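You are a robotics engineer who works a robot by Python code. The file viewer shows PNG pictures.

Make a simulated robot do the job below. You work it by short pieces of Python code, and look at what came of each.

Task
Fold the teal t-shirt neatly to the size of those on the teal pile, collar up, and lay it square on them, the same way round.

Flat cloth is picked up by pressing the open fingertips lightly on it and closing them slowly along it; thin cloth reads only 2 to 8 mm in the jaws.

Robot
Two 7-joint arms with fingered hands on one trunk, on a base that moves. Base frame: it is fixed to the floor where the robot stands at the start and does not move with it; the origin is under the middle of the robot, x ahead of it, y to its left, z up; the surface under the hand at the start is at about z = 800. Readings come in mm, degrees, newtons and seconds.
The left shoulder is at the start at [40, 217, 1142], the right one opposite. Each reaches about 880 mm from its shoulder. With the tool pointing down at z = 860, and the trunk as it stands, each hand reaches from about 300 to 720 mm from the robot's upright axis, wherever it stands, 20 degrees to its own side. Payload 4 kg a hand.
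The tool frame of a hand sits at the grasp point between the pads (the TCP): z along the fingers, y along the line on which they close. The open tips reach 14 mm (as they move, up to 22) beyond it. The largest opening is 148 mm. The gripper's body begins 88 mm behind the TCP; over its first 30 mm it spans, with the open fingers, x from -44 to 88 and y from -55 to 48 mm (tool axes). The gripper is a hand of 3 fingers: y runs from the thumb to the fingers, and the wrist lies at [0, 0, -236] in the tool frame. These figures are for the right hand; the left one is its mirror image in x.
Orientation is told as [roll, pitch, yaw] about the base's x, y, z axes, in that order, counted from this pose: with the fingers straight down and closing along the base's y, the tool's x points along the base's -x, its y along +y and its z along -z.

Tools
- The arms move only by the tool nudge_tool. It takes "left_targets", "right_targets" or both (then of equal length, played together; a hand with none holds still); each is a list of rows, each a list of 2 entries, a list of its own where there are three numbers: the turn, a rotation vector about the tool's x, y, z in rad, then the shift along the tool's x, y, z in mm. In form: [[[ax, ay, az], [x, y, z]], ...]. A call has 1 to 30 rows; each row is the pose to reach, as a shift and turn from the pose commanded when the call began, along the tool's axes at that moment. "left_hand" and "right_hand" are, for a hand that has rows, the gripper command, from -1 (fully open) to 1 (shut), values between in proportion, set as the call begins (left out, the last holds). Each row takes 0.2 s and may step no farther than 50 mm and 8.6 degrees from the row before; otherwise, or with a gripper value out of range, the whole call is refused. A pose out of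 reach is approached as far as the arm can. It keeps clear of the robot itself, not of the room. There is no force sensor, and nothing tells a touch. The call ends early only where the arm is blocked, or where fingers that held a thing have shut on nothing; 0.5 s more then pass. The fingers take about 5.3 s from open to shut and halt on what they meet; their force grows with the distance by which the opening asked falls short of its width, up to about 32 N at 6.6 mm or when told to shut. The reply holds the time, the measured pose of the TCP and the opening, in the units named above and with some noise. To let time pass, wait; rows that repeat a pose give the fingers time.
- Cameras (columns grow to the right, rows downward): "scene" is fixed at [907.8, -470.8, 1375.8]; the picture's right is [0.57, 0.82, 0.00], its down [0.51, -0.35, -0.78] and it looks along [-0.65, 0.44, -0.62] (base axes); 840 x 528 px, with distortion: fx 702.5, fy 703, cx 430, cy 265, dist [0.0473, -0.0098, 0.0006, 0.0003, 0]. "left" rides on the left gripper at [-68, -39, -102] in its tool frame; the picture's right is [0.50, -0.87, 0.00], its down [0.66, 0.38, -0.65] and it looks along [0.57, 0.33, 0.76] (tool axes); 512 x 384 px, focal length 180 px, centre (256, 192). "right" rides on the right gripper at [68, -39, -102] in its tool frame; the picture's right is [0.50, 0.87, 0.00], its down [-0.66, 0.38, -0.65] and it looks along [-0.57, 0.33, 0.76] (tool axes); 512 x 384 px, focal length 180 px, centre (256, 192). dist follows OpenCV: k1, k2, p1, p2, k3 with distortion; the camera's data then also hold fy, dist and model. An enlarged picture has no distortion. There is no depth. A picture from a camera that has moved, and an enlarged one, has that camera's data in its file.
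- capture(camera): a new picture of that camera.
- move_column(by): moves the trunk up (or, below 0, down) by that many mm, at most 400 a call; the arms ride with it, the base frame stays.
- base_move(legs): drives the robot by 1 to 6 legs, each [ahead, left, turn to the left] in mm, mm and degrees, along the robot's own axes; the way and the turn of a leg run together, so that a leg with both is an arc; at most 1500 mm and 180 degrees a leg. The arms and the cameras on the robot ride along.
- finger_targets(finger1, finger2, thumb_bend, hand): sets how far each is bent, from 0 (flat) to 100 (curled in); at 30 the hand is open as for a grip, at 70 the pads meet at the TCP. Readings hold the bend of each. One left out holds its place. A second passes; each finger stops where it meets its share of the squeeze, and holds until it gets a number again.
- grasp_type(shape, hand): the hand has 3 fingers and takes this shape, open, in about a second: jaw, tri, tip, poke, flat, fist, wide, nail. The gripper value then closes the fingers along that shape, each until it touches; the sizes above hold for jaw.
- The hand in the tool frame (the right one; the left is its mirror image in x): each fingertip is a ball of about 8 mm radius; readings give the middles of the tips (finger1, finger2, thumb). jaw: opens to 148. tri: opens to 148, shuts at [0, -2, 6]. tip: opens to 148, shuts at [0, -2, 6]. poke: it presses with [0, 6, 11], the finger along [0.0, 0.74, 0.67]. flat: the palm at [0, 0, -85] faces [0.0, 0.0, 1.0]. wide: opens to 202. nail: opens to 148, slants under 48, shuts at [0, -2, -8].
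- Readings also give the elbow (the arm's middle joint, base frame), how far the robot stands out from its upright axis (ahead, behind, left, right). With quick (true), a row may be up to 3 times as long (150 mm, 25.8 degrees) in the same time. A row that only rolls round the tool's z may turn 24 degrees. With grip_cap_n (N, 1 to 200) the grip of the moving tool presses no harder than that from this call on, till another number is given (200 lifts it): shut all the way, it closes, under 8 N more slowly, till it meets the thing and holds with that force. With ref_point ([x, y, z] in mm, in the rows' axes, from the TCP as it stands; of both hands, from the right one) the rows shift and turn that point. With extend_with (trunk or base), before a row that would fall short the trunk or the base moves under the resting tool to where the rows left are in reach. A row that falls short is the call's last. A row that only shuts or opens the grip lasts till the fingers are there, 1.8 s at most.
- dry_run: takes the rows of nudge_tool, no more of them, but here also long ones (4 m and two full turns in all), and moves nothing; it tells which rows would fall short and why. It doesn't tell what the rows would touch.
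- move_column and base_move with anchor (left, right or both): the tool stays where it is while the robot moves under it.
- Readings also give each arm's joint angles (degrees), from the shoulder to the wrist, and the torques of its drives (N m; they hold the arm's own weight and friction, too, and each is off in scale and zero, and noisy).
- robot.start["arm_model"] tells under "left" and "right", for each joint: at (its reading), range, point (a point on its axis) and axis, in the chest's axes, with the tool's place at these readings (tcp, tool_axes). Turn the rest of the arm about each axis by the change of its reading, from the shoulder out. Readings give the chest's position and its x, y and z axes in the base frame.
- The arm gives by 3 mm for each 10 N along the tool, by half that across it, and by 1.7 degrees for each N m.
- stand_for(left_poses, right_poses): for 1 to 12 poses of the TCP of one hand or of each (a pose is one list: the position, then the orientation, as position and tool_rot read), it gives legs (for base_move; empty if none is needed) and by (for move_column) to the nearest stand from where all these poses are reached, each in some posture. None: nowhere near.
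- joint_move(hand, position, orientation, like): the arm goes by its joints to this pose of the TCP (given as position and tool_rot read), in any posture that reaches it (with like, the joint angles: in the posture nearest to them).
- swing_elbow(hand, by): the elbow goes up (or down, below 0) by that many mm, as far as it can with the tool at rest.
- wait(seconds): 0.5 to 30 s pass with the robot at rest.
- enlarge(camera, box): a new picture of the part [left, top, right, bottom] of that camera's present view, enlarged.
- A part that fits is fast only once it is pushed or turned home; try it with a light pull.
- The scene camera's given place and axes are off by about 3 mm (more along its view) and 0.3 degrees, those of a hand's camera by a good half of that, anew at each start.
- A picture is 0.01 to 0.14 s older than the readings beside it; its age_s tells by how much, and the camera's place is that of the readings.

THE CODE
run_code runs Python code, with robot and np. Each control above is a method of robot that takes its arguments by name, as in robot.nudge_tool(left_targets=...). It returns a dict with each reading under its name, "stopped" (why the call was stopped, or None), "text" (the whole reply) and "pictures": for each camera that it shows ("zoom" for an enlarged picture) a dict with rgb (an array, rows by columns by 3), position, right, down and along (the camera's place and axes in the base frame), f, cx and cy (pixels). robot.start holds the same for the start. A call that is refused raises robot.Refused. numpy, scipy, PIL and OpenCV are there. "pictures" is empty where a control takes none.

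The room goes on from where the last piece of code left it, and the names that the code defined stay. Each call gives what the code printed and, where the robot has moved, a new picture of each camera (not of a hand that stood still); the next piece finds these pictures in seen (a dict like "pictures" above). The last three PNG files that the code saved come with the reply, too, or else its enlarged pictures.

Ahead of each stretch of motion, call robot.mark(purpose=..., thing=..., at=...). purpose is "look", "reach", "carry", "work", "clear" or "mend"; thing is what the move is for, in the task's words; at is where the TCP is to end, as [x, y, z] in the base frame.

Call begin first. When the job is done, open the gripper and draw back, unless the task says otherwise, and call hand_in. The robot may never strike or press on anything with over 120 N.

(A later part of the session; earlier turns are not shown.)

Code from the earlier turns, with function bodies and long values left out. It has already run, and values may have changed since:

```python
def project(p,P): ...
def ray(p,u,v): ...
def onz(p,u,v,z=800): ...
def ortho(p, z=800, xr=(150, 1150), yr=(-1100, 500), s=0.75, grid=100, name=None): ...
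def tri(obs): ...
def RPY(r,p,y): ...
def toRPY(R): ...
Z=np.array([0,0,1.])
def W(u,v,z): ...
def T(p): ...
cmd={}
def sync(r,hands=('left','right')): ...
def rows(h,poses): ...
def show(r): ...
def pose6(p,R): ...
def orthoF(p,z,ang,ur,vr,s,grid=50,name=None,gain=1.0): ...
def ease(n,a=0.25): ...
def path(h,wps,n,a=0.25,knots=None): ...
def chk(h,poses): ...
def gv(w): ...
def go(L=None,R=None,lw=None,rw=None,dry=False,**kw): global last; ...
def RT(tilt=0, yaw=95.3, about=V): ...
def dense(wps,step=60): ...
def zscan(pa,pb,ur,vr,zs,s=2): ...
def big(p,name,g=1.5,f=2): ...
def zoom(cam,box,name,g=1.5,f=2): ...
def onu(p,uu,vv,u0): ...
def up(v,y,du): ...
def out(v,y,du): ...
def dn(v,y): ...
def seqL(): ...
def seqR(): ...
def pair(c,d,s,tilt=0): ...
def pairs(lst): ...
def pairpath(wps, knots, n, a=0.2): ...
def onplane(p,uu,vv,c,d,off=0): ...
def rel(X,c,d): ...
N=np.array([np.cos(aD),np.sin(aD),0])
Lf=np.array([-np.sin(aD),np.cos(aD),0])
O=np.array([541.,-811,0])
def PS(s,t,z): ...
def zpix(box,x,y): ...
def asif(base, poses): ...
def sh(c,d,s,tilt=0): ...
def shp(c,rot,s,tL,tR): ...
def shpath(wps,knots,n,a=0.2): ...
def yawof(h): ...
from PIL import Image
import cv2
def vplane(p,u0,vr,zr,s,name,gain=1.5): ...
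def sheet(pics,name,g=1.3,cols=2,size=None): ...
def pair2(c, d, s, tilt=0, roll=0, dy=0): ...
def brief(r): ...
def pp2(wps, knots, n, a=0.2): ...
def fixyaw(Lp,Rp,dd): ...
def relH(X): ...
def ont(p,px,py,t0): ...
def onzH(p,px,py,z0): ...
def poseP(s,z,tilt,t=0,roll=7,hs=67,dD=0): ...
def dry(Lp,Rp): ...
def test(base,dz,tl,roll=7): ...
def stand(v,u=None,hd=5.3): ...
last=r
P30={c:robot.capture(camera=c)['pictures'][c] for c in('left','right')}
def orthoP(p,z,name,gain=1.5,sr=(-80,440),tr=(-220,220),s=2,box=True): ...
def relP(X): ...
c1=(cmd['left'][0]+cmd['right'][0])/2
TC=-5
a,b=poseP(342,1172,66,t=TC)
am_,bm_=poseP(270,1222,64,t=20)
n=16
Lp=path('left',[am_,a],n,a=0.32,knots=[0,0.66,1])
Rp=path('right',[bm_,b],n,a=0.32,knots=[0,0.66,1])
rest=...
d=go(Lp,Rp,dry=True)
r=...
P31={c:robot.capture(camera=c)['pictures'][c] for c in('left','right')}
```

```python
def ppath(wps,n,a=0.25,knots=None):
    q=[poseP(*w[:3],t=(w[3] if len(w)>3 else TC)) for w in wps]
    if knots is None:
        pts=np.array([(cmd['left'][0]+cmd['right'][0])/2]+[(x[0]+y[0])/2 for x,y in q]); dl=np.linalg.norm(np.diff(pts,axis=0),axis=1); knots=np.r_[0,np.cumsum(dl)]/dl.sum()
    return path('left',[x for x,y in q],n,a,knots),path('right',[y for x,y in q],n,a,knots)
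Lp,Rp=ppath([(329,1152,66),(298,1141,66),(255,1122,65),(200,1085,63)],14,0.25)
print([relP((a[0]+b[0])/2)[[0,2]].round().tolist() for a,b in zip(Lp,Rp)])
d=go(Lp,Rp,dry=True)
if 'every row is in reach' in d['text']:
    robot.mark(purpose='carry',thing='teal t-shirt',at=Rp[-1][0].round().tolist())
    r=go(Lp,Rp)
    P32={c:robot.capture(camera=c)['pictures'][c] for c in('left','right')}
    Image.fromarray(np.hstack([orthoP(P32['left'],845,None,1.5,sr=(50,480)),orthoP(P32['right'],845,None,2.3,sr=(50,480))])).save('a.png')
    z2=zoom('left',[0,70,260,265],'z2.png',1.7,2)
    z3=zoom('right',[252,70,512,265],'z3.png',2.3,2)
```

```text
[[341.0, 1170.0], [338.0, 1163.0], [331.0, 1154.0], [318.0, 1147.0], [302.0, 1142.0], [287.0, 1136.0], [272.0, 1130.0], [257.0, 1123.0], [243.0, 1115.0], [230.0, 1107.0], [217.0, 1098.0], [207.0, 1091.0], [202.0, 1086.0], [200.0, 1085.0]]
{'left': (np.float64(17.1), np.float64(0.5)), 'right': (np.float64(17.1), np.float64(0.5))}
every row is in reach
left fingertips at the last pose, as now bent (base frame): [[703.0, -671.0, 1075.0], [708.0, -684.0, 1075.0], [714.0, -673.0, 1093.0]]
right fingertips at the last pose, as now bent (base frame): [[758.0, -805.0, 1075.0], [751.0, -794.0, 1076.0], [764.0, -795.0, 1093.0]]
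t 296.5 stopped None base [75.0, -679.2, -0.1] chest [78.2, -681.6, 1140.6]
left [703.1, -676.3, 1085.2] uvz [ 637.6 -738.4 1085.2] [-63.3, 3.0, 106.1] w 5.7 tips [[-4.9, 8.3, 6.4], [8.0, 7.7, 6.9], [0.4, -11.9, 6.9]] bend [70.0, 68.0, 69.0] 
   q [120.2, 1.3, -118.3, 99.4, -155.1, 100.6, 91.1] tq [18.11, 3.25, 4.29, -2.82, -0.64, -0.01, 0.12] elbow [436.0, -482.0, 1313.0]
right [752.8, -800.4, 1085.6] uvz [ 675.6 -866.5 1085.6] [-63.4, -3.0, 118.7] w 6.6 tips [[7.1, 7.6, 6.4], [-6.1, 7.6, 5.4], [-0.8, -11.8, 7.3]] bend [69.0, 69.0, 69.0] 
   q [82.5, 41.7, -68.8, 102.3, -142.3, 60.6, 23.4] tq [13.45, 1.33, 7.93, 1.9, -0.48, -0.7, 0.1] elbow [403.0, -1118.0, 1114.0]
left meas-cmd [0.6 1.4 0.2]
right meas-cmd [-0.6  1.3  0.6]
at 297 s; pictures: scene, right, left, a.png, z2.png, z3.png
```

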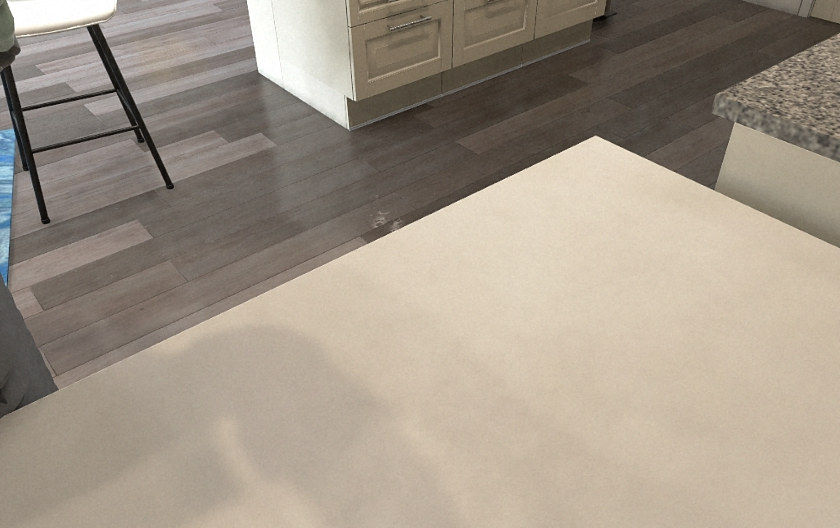

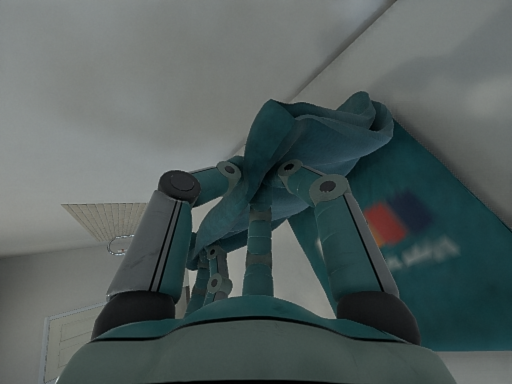

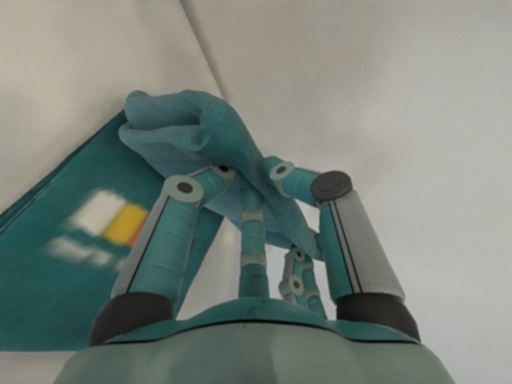

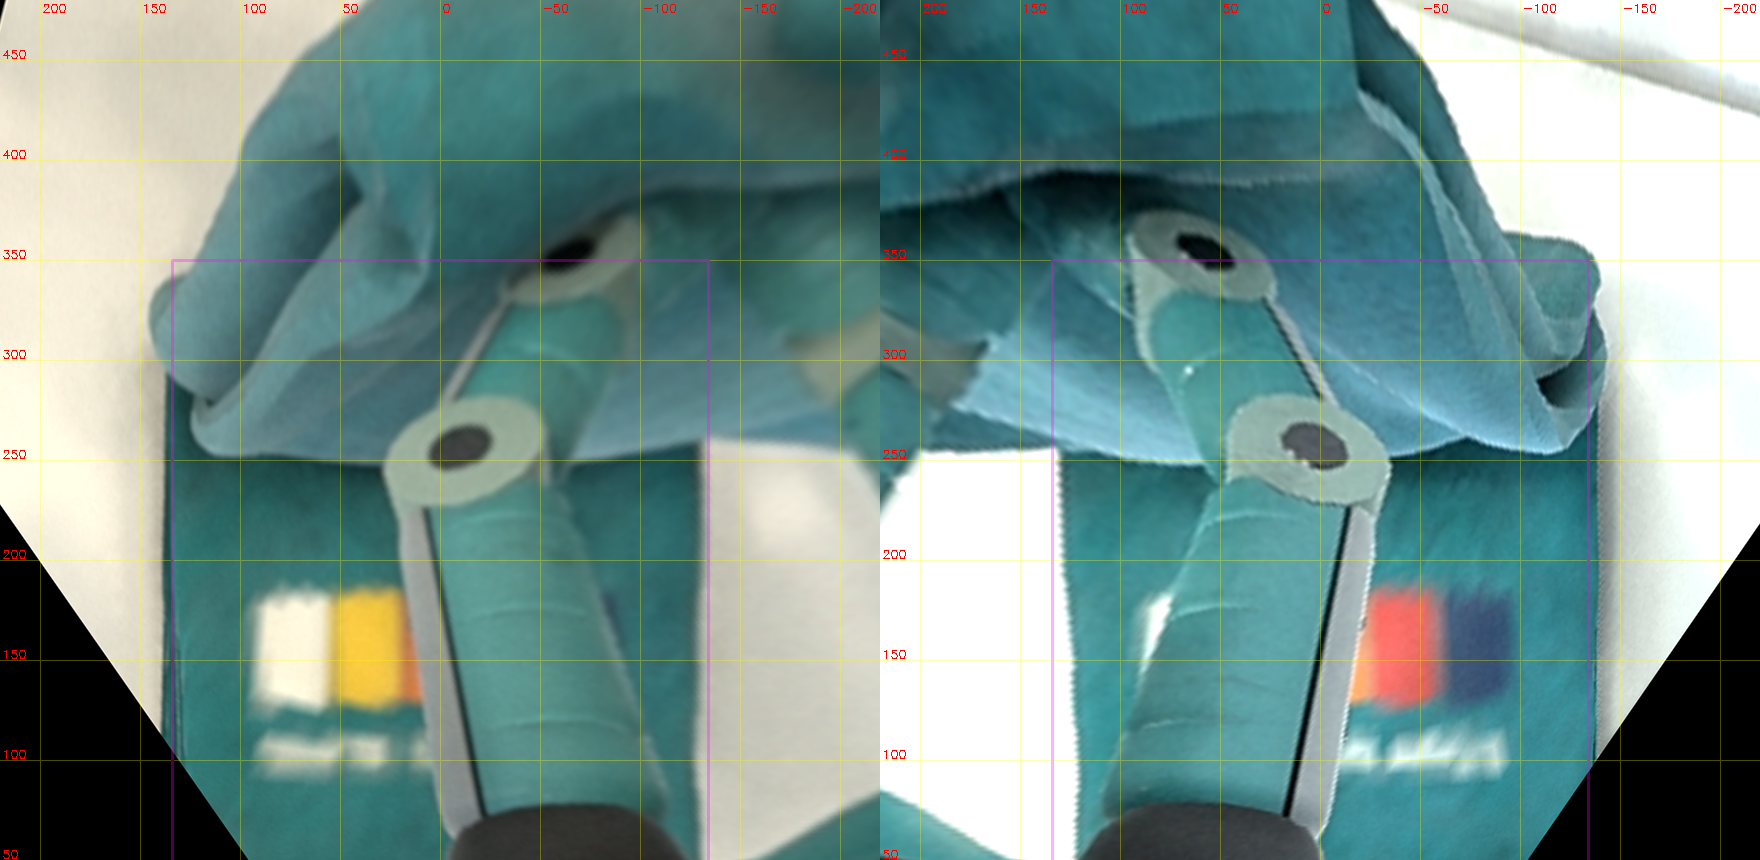

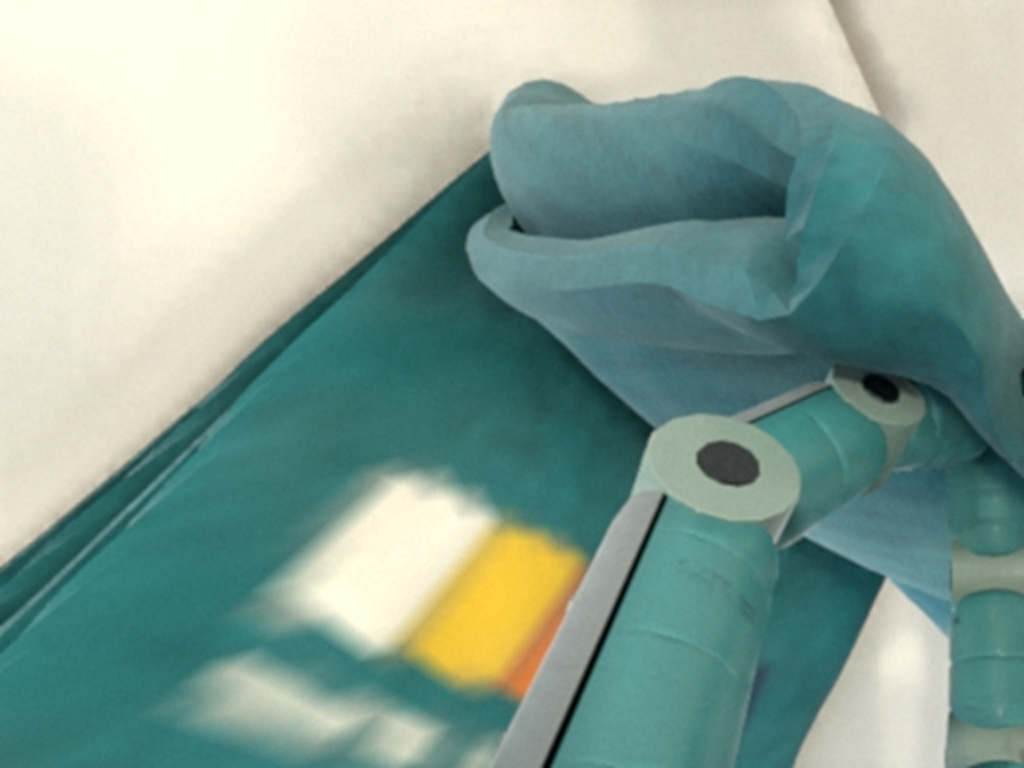

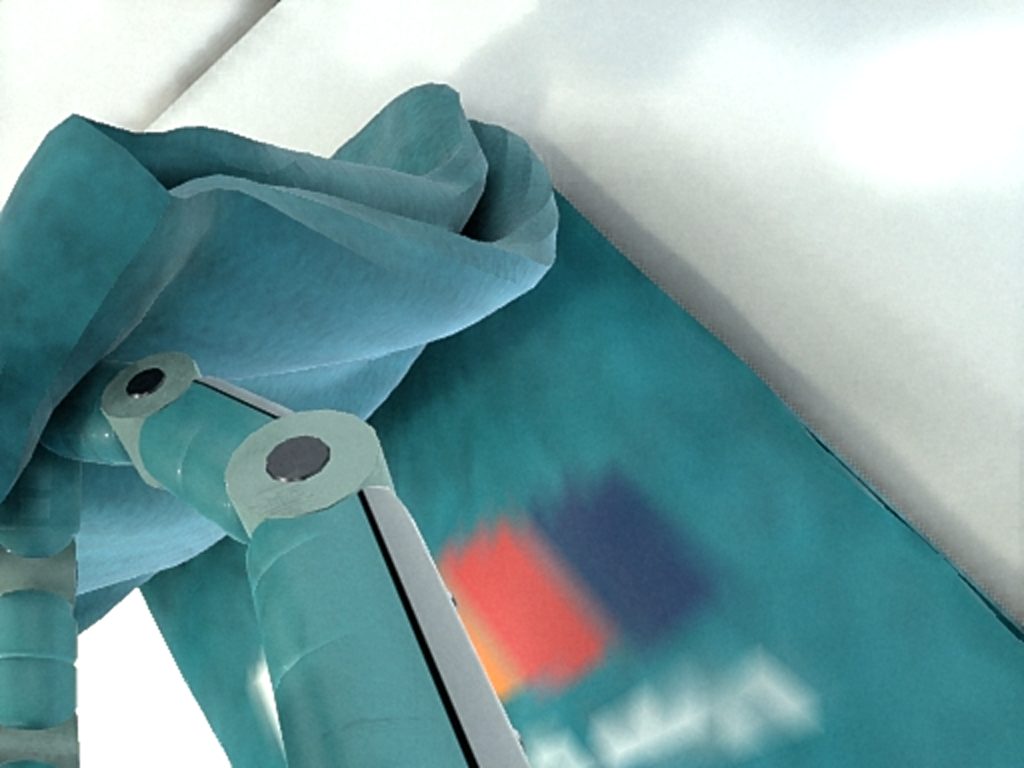

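```python
Lp,Rp=ppath([(155,1044,60),(110,996,57),(62,936,54),(34,892,51)],16,0.25)
print([relP((a[0]+b[0])/2)[[0,2]].round().tolist() for a,b in zip(Lp,Rp)])
d=go(Lp,Rp,dry=True)
if 'every row is in reach' in d['text']:
    robot.mark(purpose='carry',thing='teal t-shirt',at=Rp[-1][0].round().tolist())
    r=go(Lp,Rp)
    P33={c:robot.capture(camera=c)['pictures'][c] for c in('left','right')}
    Image.fromarray(np.hstack([orthoP(P33['left'],845,None,1.5,sr=(-60,420)),orthoP(P33['right'],845,None,2.3,sr=(-60,420))])).save('a.png')
    big(P33['left'],'l.png',1.5,2); big(P33['right'],'r.png',2.0,2)
```

```text
[[198.0, 1083.0], [192.0, 1078.0], [182.0, 1069.0], [168.0, 1057.0], [153.0, 1042.0], [138.0, 1027.0], [123.0, 1011.0], [109.0, 995.0], [95.0, 979.0], [82.0, 962.0], [69.0, 946.0], [57.0, 928.0], [46.0, 913.0], [39.0, 901.0], [35.0, 894.0], [34.0, 892.0]]
{'left': (np.float64(21.4), np.float64(1.1)), 'right': (np.float64(21.4), np.float64(1.1))}
every row is in reach
left fingertips at the last pose, as now bent (base frame): [[548.0, -736.0, 882.0], [553.0, -748.0, 882.0], [562.0, -735.0, 897.0]]
right fingertips at the last pose, as now bent (base frame): [[603.0, -869.0, 882.0], [596.0, -858.0, 883.0], [612.0, -858.0, 897.0]]
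t 301.3 stopped None base [75.0, -679.2, -0.1] chest [77.2, -682.6, 1141.0]
left [549.0, -740.1, 891.8] uvz [ 478.3 -787.6  891.8] [-51.4, 4.5, 106.8] w 5.6 tips [[-5.9, 7.4, 5.9], [8.0, 7.7, 6.9], [0.4, -11.9, 6.9]] bend [70.0, 68.0, 69.0] 
   q [105.9, -15.3, -123.8, 111.6, -157.9, 110.6, 117.3] tq [16.72, 3.61, 4.17, -0.95, -0.09, 0.19, 0.07] elbow [449.0, -584.0, 1221.0]
right [599.7, -863.3, 892.4] uvz [ 517.4 -915.   892.4] [-51.2, -4.6, 117.6] w 6.6 tips [[7.1, 7.6, 6.4], [-7.1, 9.4, 5.8], [-0.8, -11.8, 7.3]] bend [69.0, 69.0, 69.0] 
   q [60.9, 60.0, -74.5, 127.9, -158.5, 59.1, 37.3] tq [10.04, 4.09, 7.53, 2.84, -0.32, -0.4, -0.03] elbow [298.0, -1198.0, 1048.0]
left meas-cmd [ 0.1  0.6 -0.2]
right meas-cmd [-0.1  1.4  0.4]
at 301 s; pictures: scene, right, left, a.png, l.png, r.png
```

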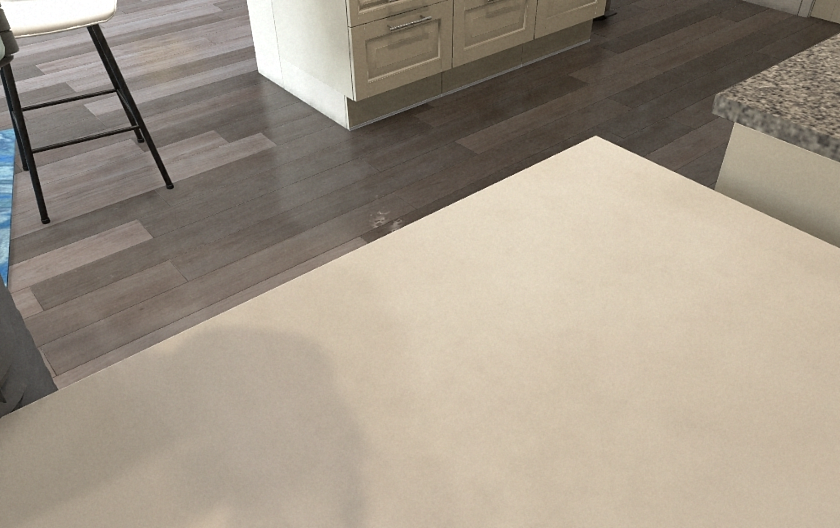

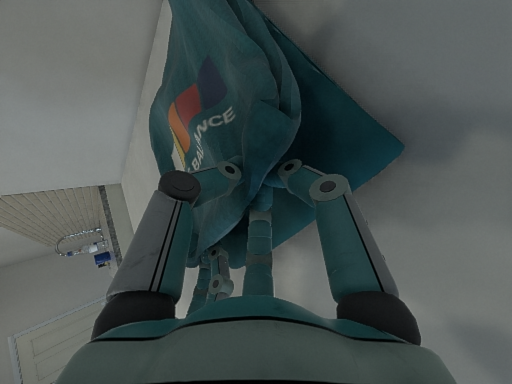

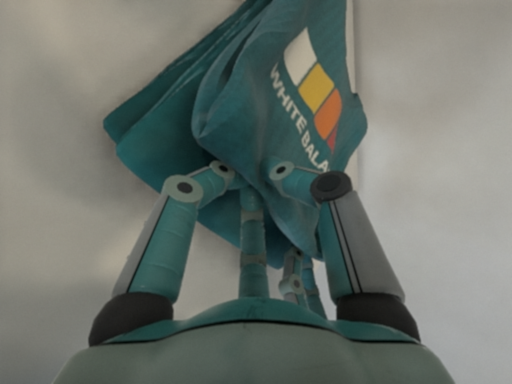

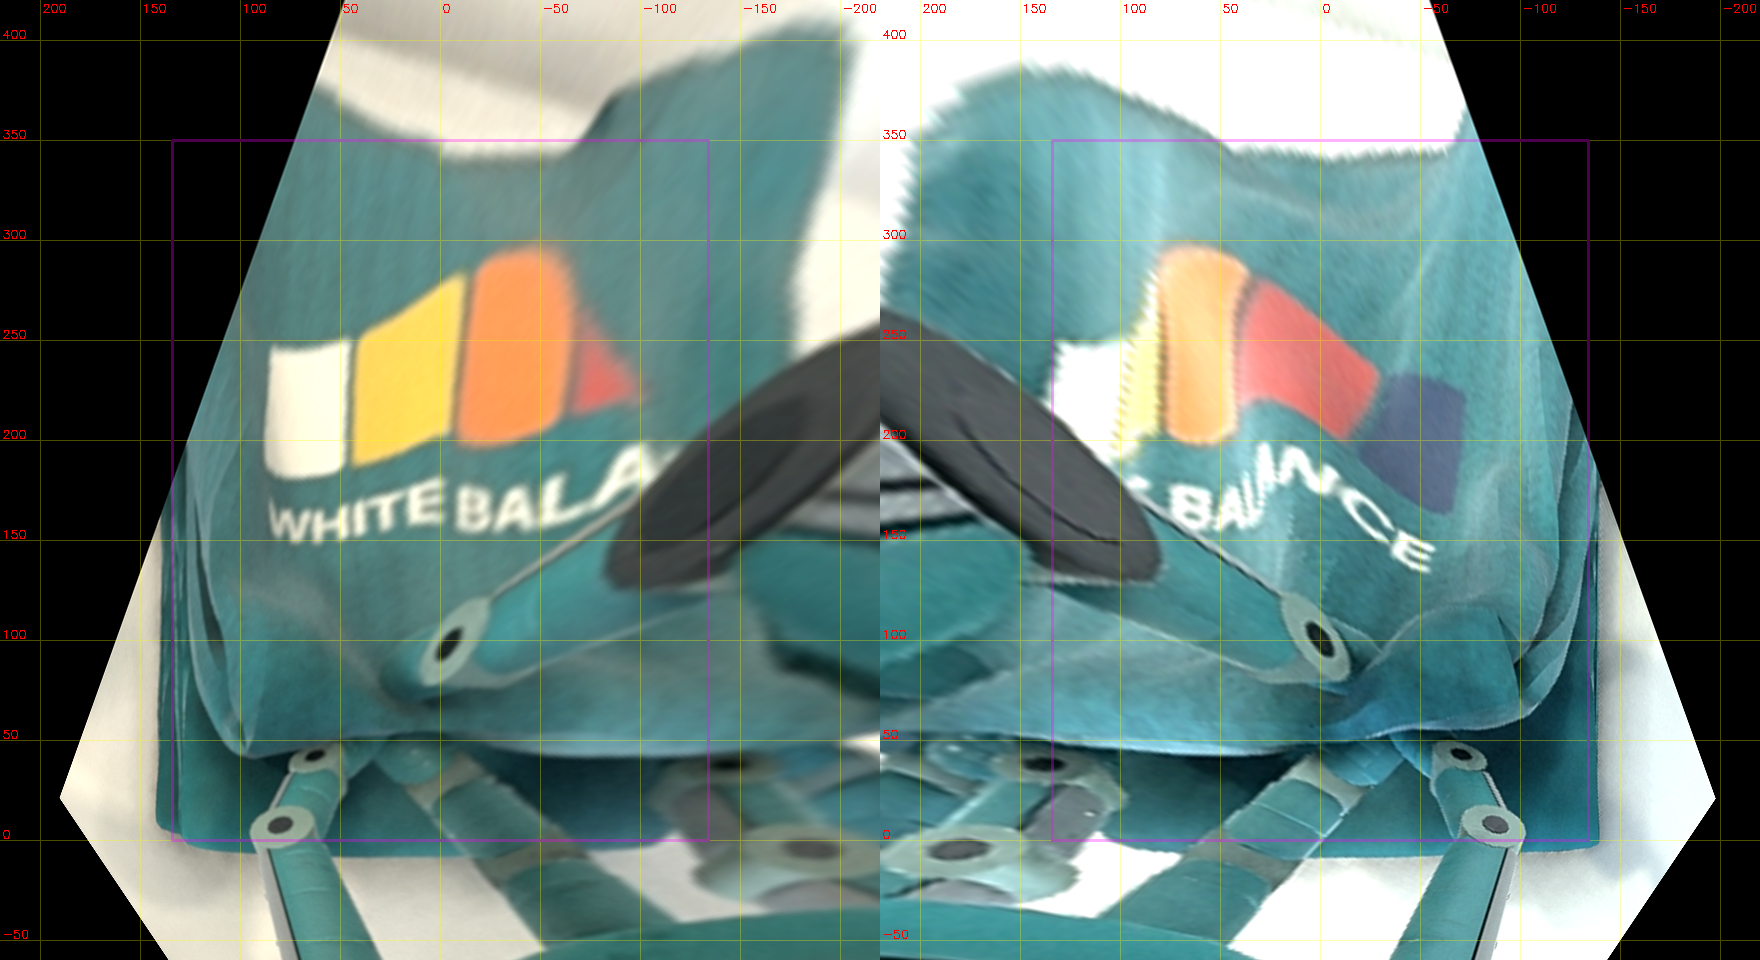

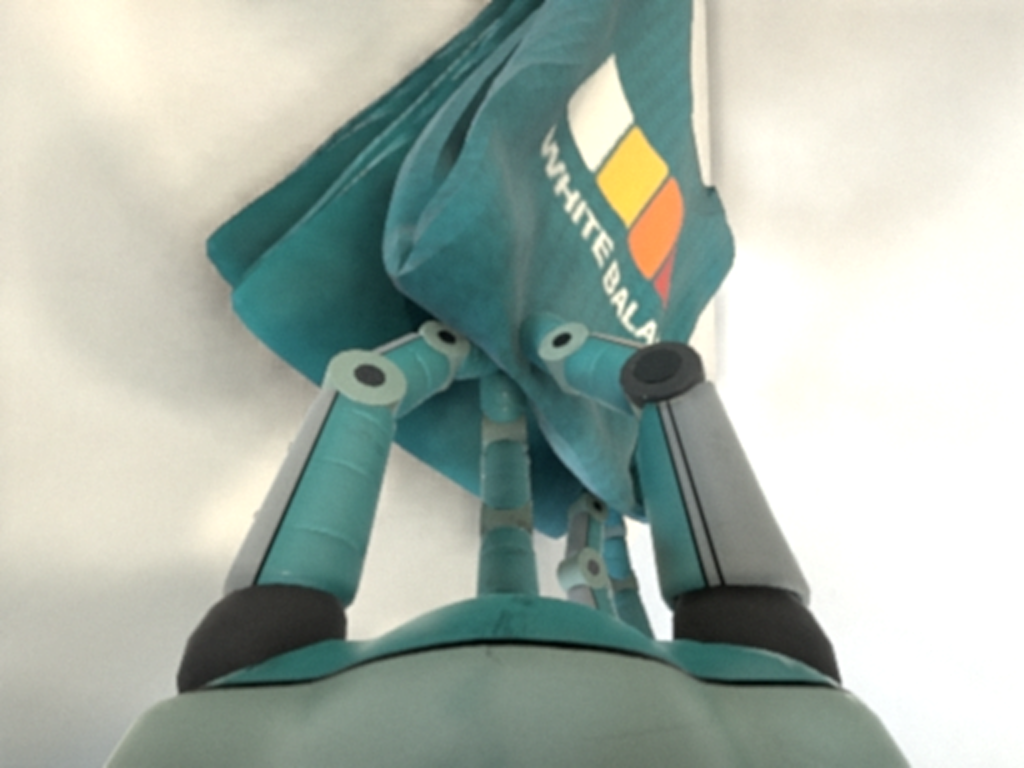

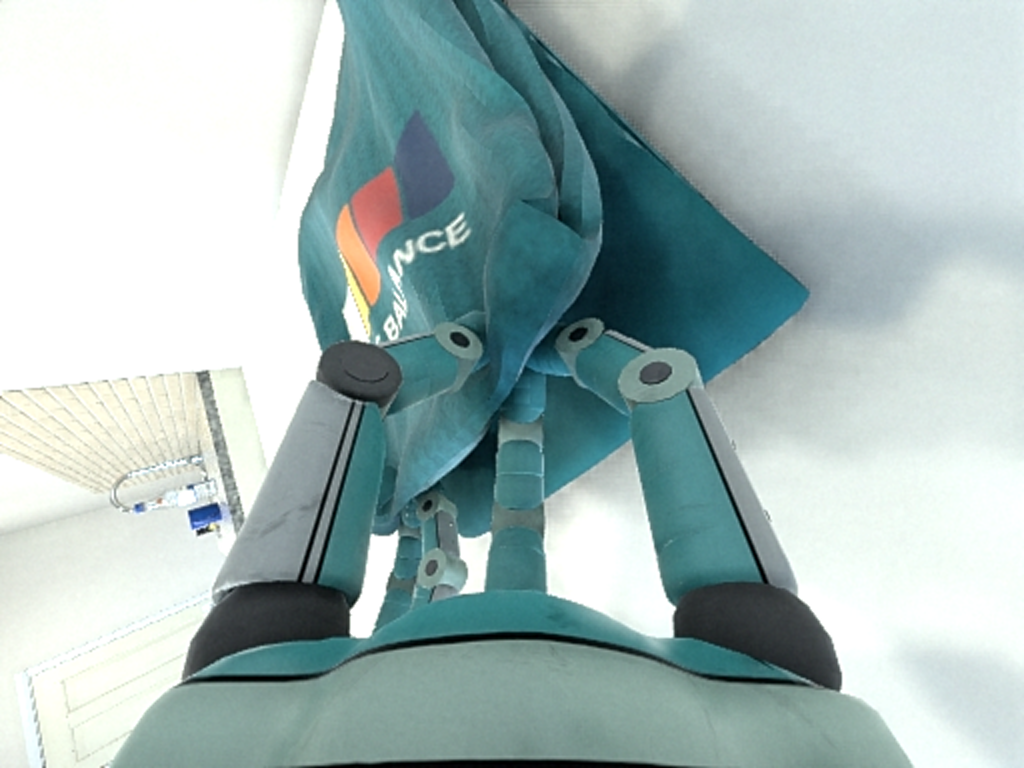

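```python
Lp,Rp=ppath([(22,877,50,-6),(14,865,49,-6)],6,0.35)
d=go(Lp,Rp,dry=True)
if 'every row is in reach' in d['text']:
    robot.mark(purpose='carry',thing='teal t-shirt',at=Rp[-1][0].round().tolist())
    r=go(Lp,Rp)
    P34={c:robot.capture(camera=c)['pictures'][c] for c in('left','right')}
    Image.fromarray(np.hstack([orthoP(P34['left'],845,None,1.5,sr=(-60,420)),orthoP(P34['right'],845,None,2.3,sr=(-60,420))])).save('a.png')
    big(P34['left'],'l.png',1.5,2); big(P34['right'],'r.png',2.0,2)
    print([relP(P34[c]['position']) for c in P34])
```

```text
{'left': (np.float64(8.6), np.float64(0.6)), 'right': (np.float64(8.6), np.float64(0.6))}
every row is in reach
left fingertips at the last pose, as now bent (base frame): [[529.0, -743.0, 854.0], [534.0, -757.0, 855.0], [544.0, -744.0, 869.0]]
right fingertips at the last pose, as now bent (base frame): [[584.0, -878.0, 855.0], [577.0, -866.0, 855.0], [594.0, -866.0, 870.0]]
t 302.9 stopped None base [75.0, -679.2, -0.1] chest [77.1, -682.6, 1141.0]
left [531.8, -748.2, 864.8] uvz [ 460.4 -794.1  864.8] [-49.4, 4.7, 107.0] w 5.6 tips [[-5.9, 7.4, 5.9], [8.0, 7.7, 6.9], [0.4, -11.9, 6.9]] bend [69.0, 68.0, 69.0] 
   q [102.4, -17.2, -124.7, 110.8, -158.8, 111.0, 119.3] tq [15.47, 2.49, 4.14, -0.9, -0.2, 0.1, 0.12] elbow [450.0, -595.0, 1199.0]
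right [581.9, -872.1, 865.6] uvz [ 498.9 -922.1  865.6] [-49.5, -4.4, 117.4] w 6.7 tips [[7.1, 7.6, 6.4], [-7.1, 9.4, 5.8], [-0.8, -11.8, 7.3]] bend [69.0, 69.0, 69.0] 
   q [57.0, 61.6, -75.0, 128.9, -161.1, 58.1, 38.0] tq [8.22, 5.34, 6.71, 3.48, -0.41, -0.18, 0.12] elbow [284.0, -1204.0, 1040.0]
left meas-cmd [ 1.   1.  -0.2]
right meas-cmd [0.2 1.1 0.6]
[array([-29.8, 141.5, 955.7]), array([ -31.1, -150.8,  956.2])]
at 303 s; pictures: scene, right, left, a.png, l.png, r.png
```

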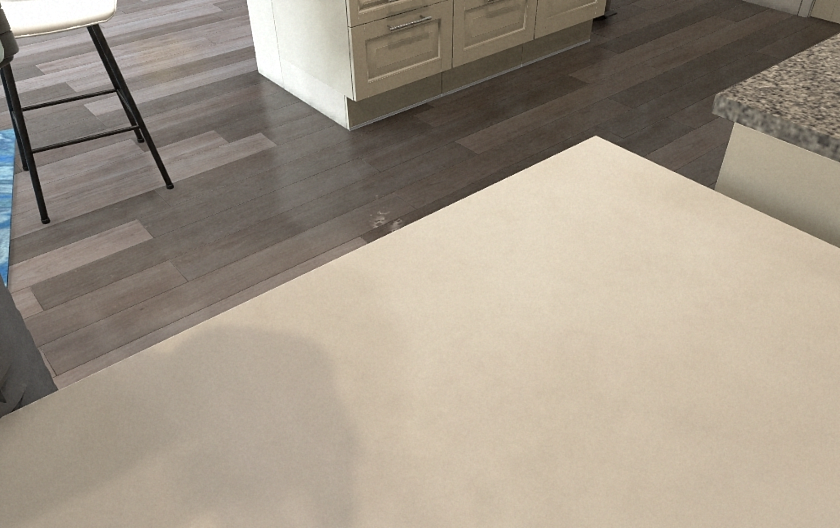

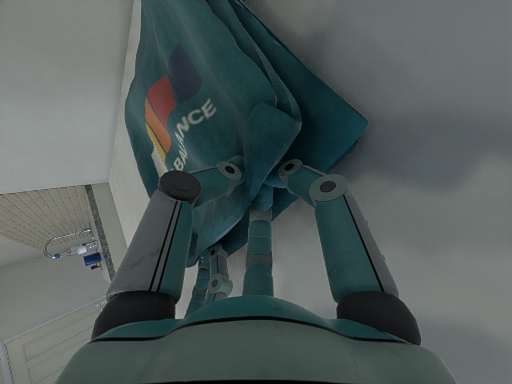

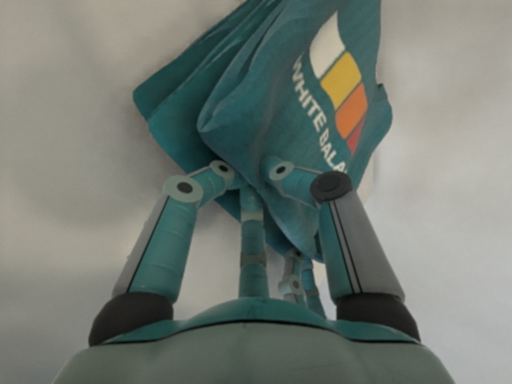

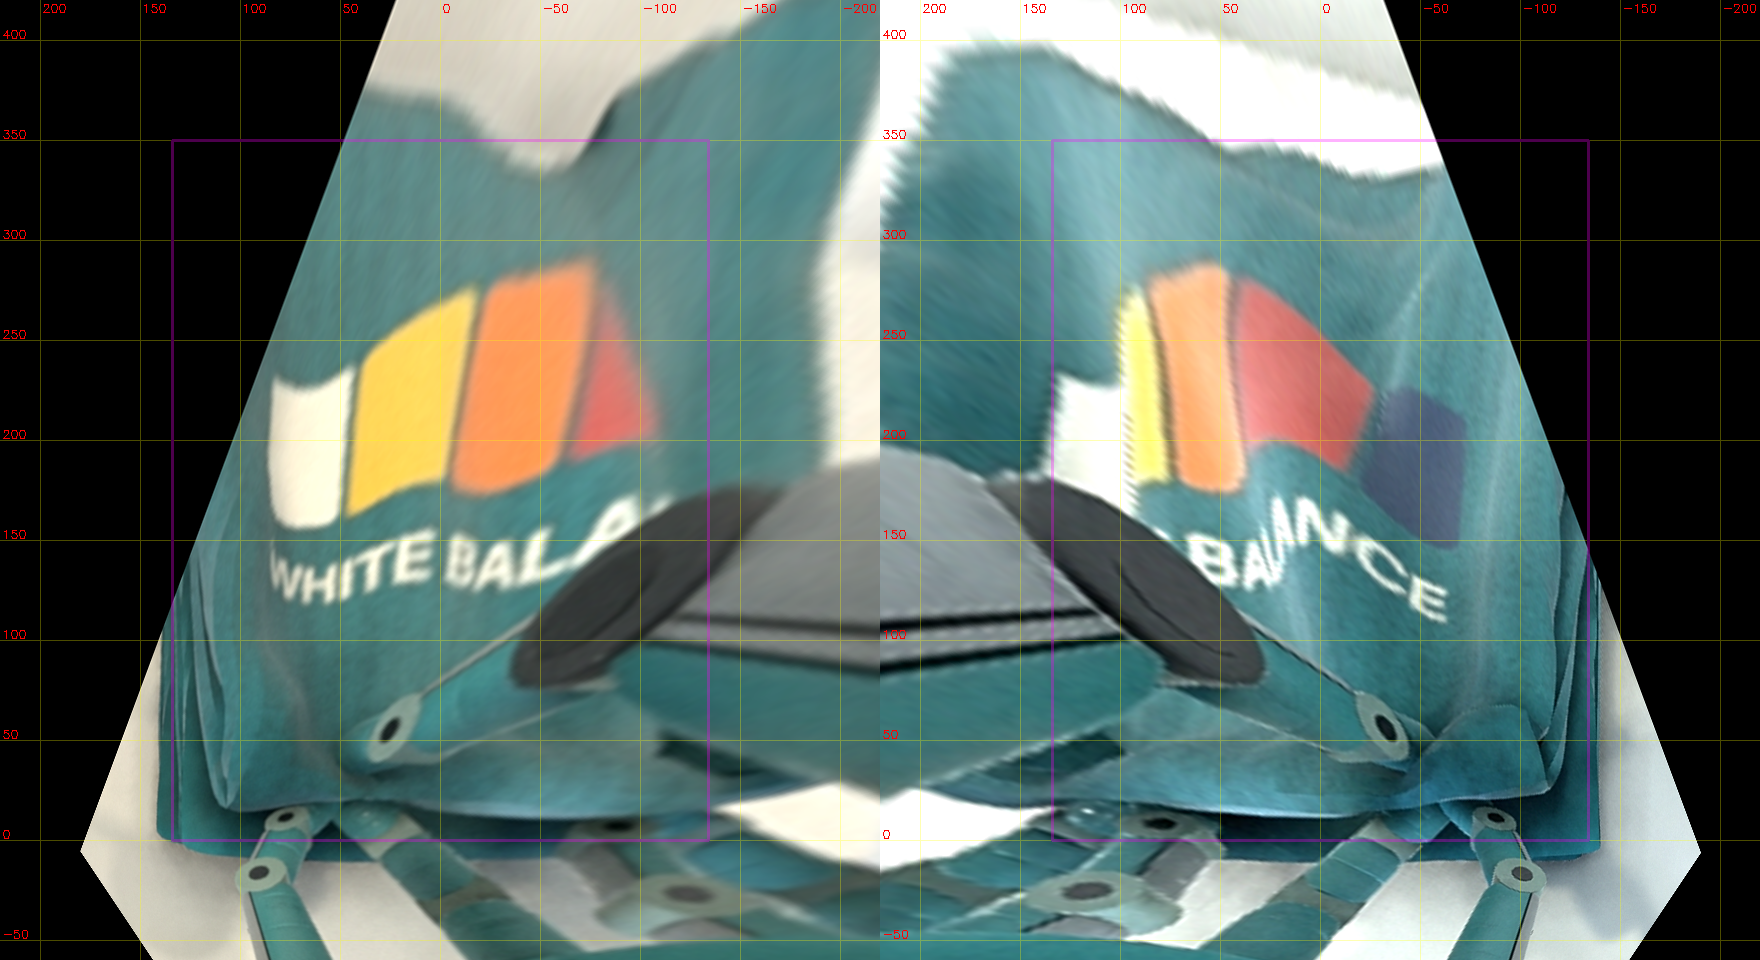

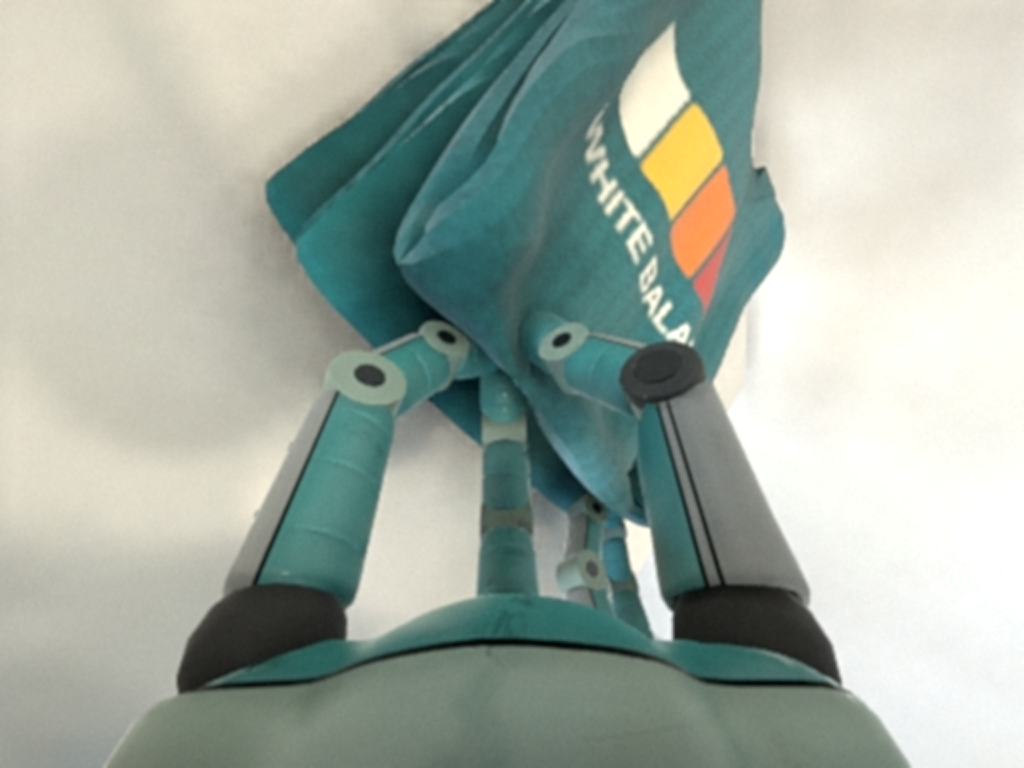

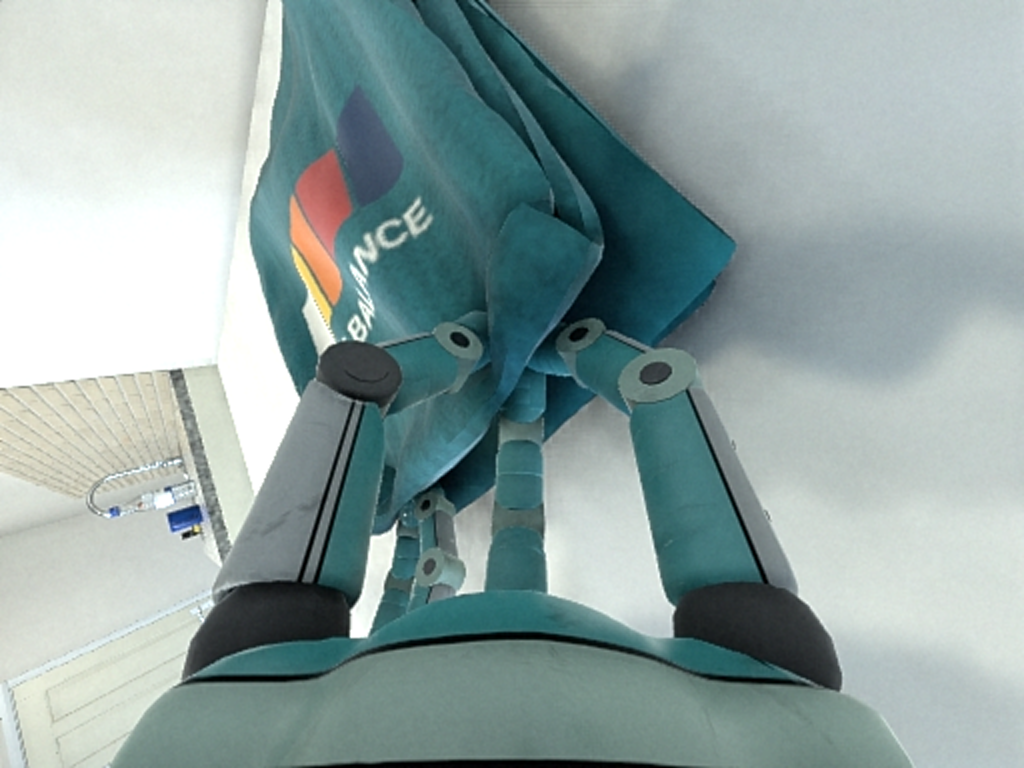

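```python
Lp,Rp=ppath([(-10,864,46,-6),(-34,868,41,-6),(-44,900,34,-6)],9,0.3)
d=go(Lp,Rp,dry=True)
if 'every row is in reach' in d['text']:
    robot.mark(purpose='clear',thing='teal t-shirt',at=Rp[-1][0].round().tolist())
    for h in('left','right'):
        r=robot.finger_targets(finger1=68,finger2=68,thumb_bend=46,hand=h); last=r
    brief(r)
    P35={c:robot.capture(camera=c)['pictures'][c] for c in('left','right')}
    sheet([P35['left'],P35['right']],'a.png',g=1.7,size=(896,672))
```

```text
{'left': (np.float64(14.2), np.float64(2.7)), 'right': (np.float64(14.2), np.float64(2.7))}
every row is in reach
left fingertips at the last pose, as now bent (base frame): [[473.0, -766.0, 890.0], [478.0, -779.0, 890.0], [491.0, -766.0, 901.0]]
right fingertips at the last pose, as now bent (base frame): [[528.0, -901.0, 890.0], [521.0, -889.0, 891.0], [541.0, -888.0, 901.0]]
305.1 left [ 460.3 -794.3  864.8] w 44.5 [[-9.7, 5.7, 6.4], [10.3, 5.8, 6.5], [-0.8, -52.0, 5.6]] [68.0, 68.0, 46.0]
305.1 right [ 499.1 -922.1  865.5] w 44.0 [[9.9, 5.6, 5.4], [-9.7, 6.0, 6.7], [-0.2, -52.0, 6.1]] [68.0, 68.0, 46.0]
at 305 s; pictures: scene, right, left, a.png
```

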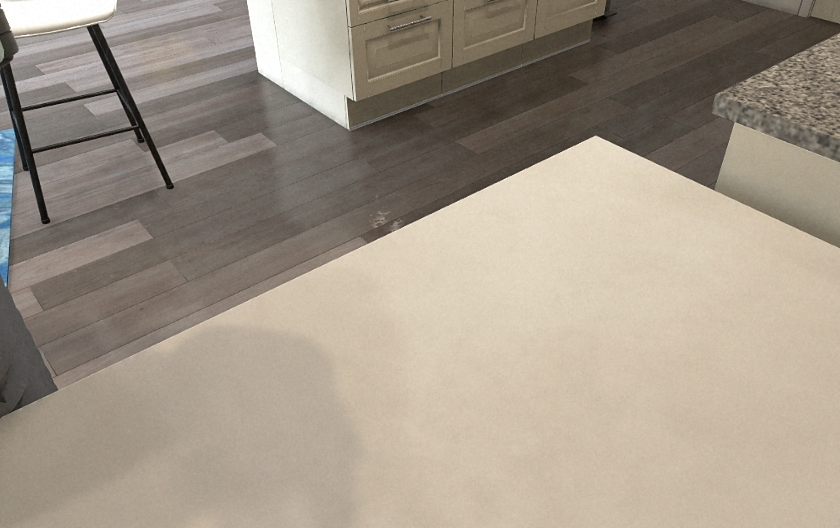

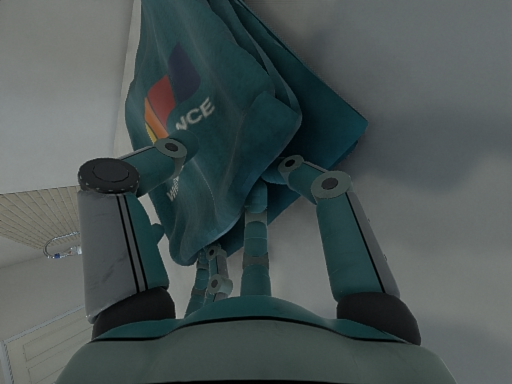

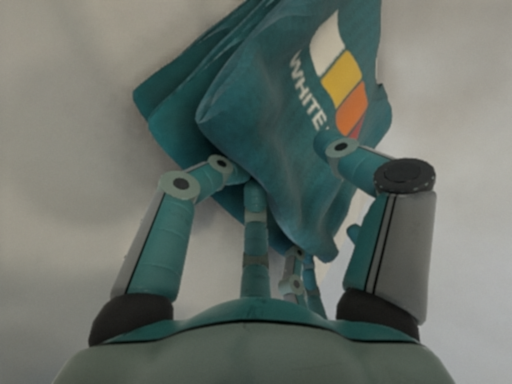

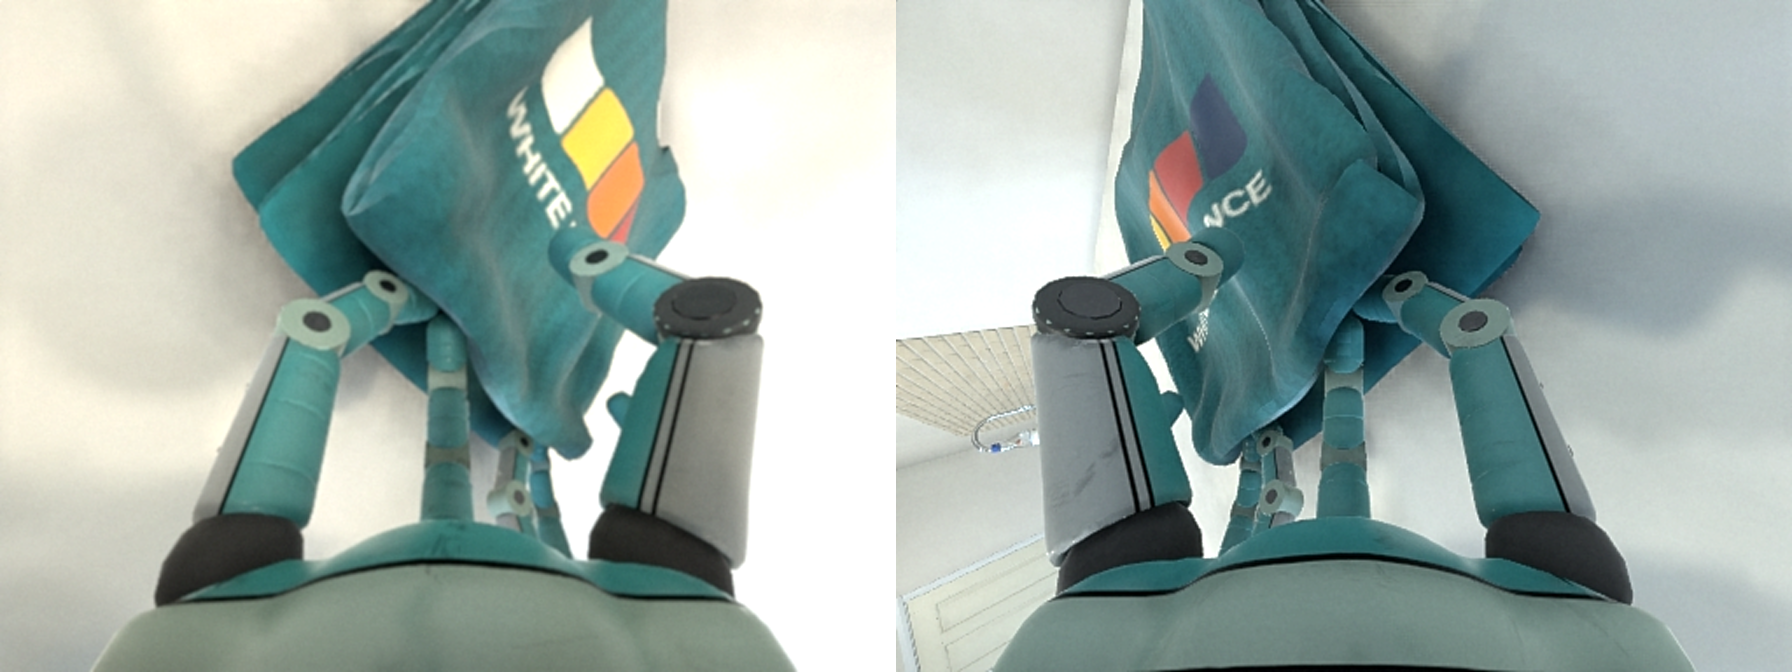

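```python
robot.mark(purpose='clear',thing='teal t-shirt',at=Rp[-1][0].round().tolist())
r=go(Lp,Rp)
P36={c:robot.capture(camera=c)['pictures'][c] for c in('left','right')}
sheet([P36['left'],P36['right']],'b.png',g=1.7,size=(896,672))
Image.fromarray(np.hstack([orthoP(P36['left'],850,None,1.5,sr=(-60,420)),orthoP(P36['right'],850,None,2.3,sr=(-60,420))])).save('a.png')
```

```text
t 307.5 stopped None base [75.0, -679.2, -0.1] chest [76.9, -682.7, 1140.9]
left [477.1, -770.4, 899.7] uvz [ 403.9 -811.2  899.7] [-34.1, 5.7, 108.4] w 44.4 tips [[-9.7, 5.7, 6.4], [10.3, 5.8, 6.5], [-0.8, -52.0, 5.6]] bend [68.0, 68.0, 46.0] 
   q [103.4, -11.8, -109.4, 115.1, -146.6, 109.8, 114.2] tq [15.49, 3.47, 4.76, -0.98, -0.03, 0.11, 0.02] elbow [457.0, -566.0, 1214.0]
right [528.3, -894.6, 900.2] uvz [ 443.4 -939.6  900.2] [-34.3, -5.8, 116.1] w 44.1 tips [[9.9, 5.6, 5.4], [-9.7, 6.0, 6.7], [-0.2, -52.0, 6.1]] bend [68.0, 68.0, 46.0] 
   q [71.2, 65.3, -77.4, 135.0, -141.0, 75.5, 27.6] tq [9.08, 2.97, 6.65, 1.93, -0.35, -0.25, 0.0] elbow [285.0, -1216.0, 1090.0]
left meas-cmd [-0.   0.9 -0.3]
right meas-cmd [0.3 0.6 0.2]
at 307 s; pictures: scene, right, left, b.png, a.png
```

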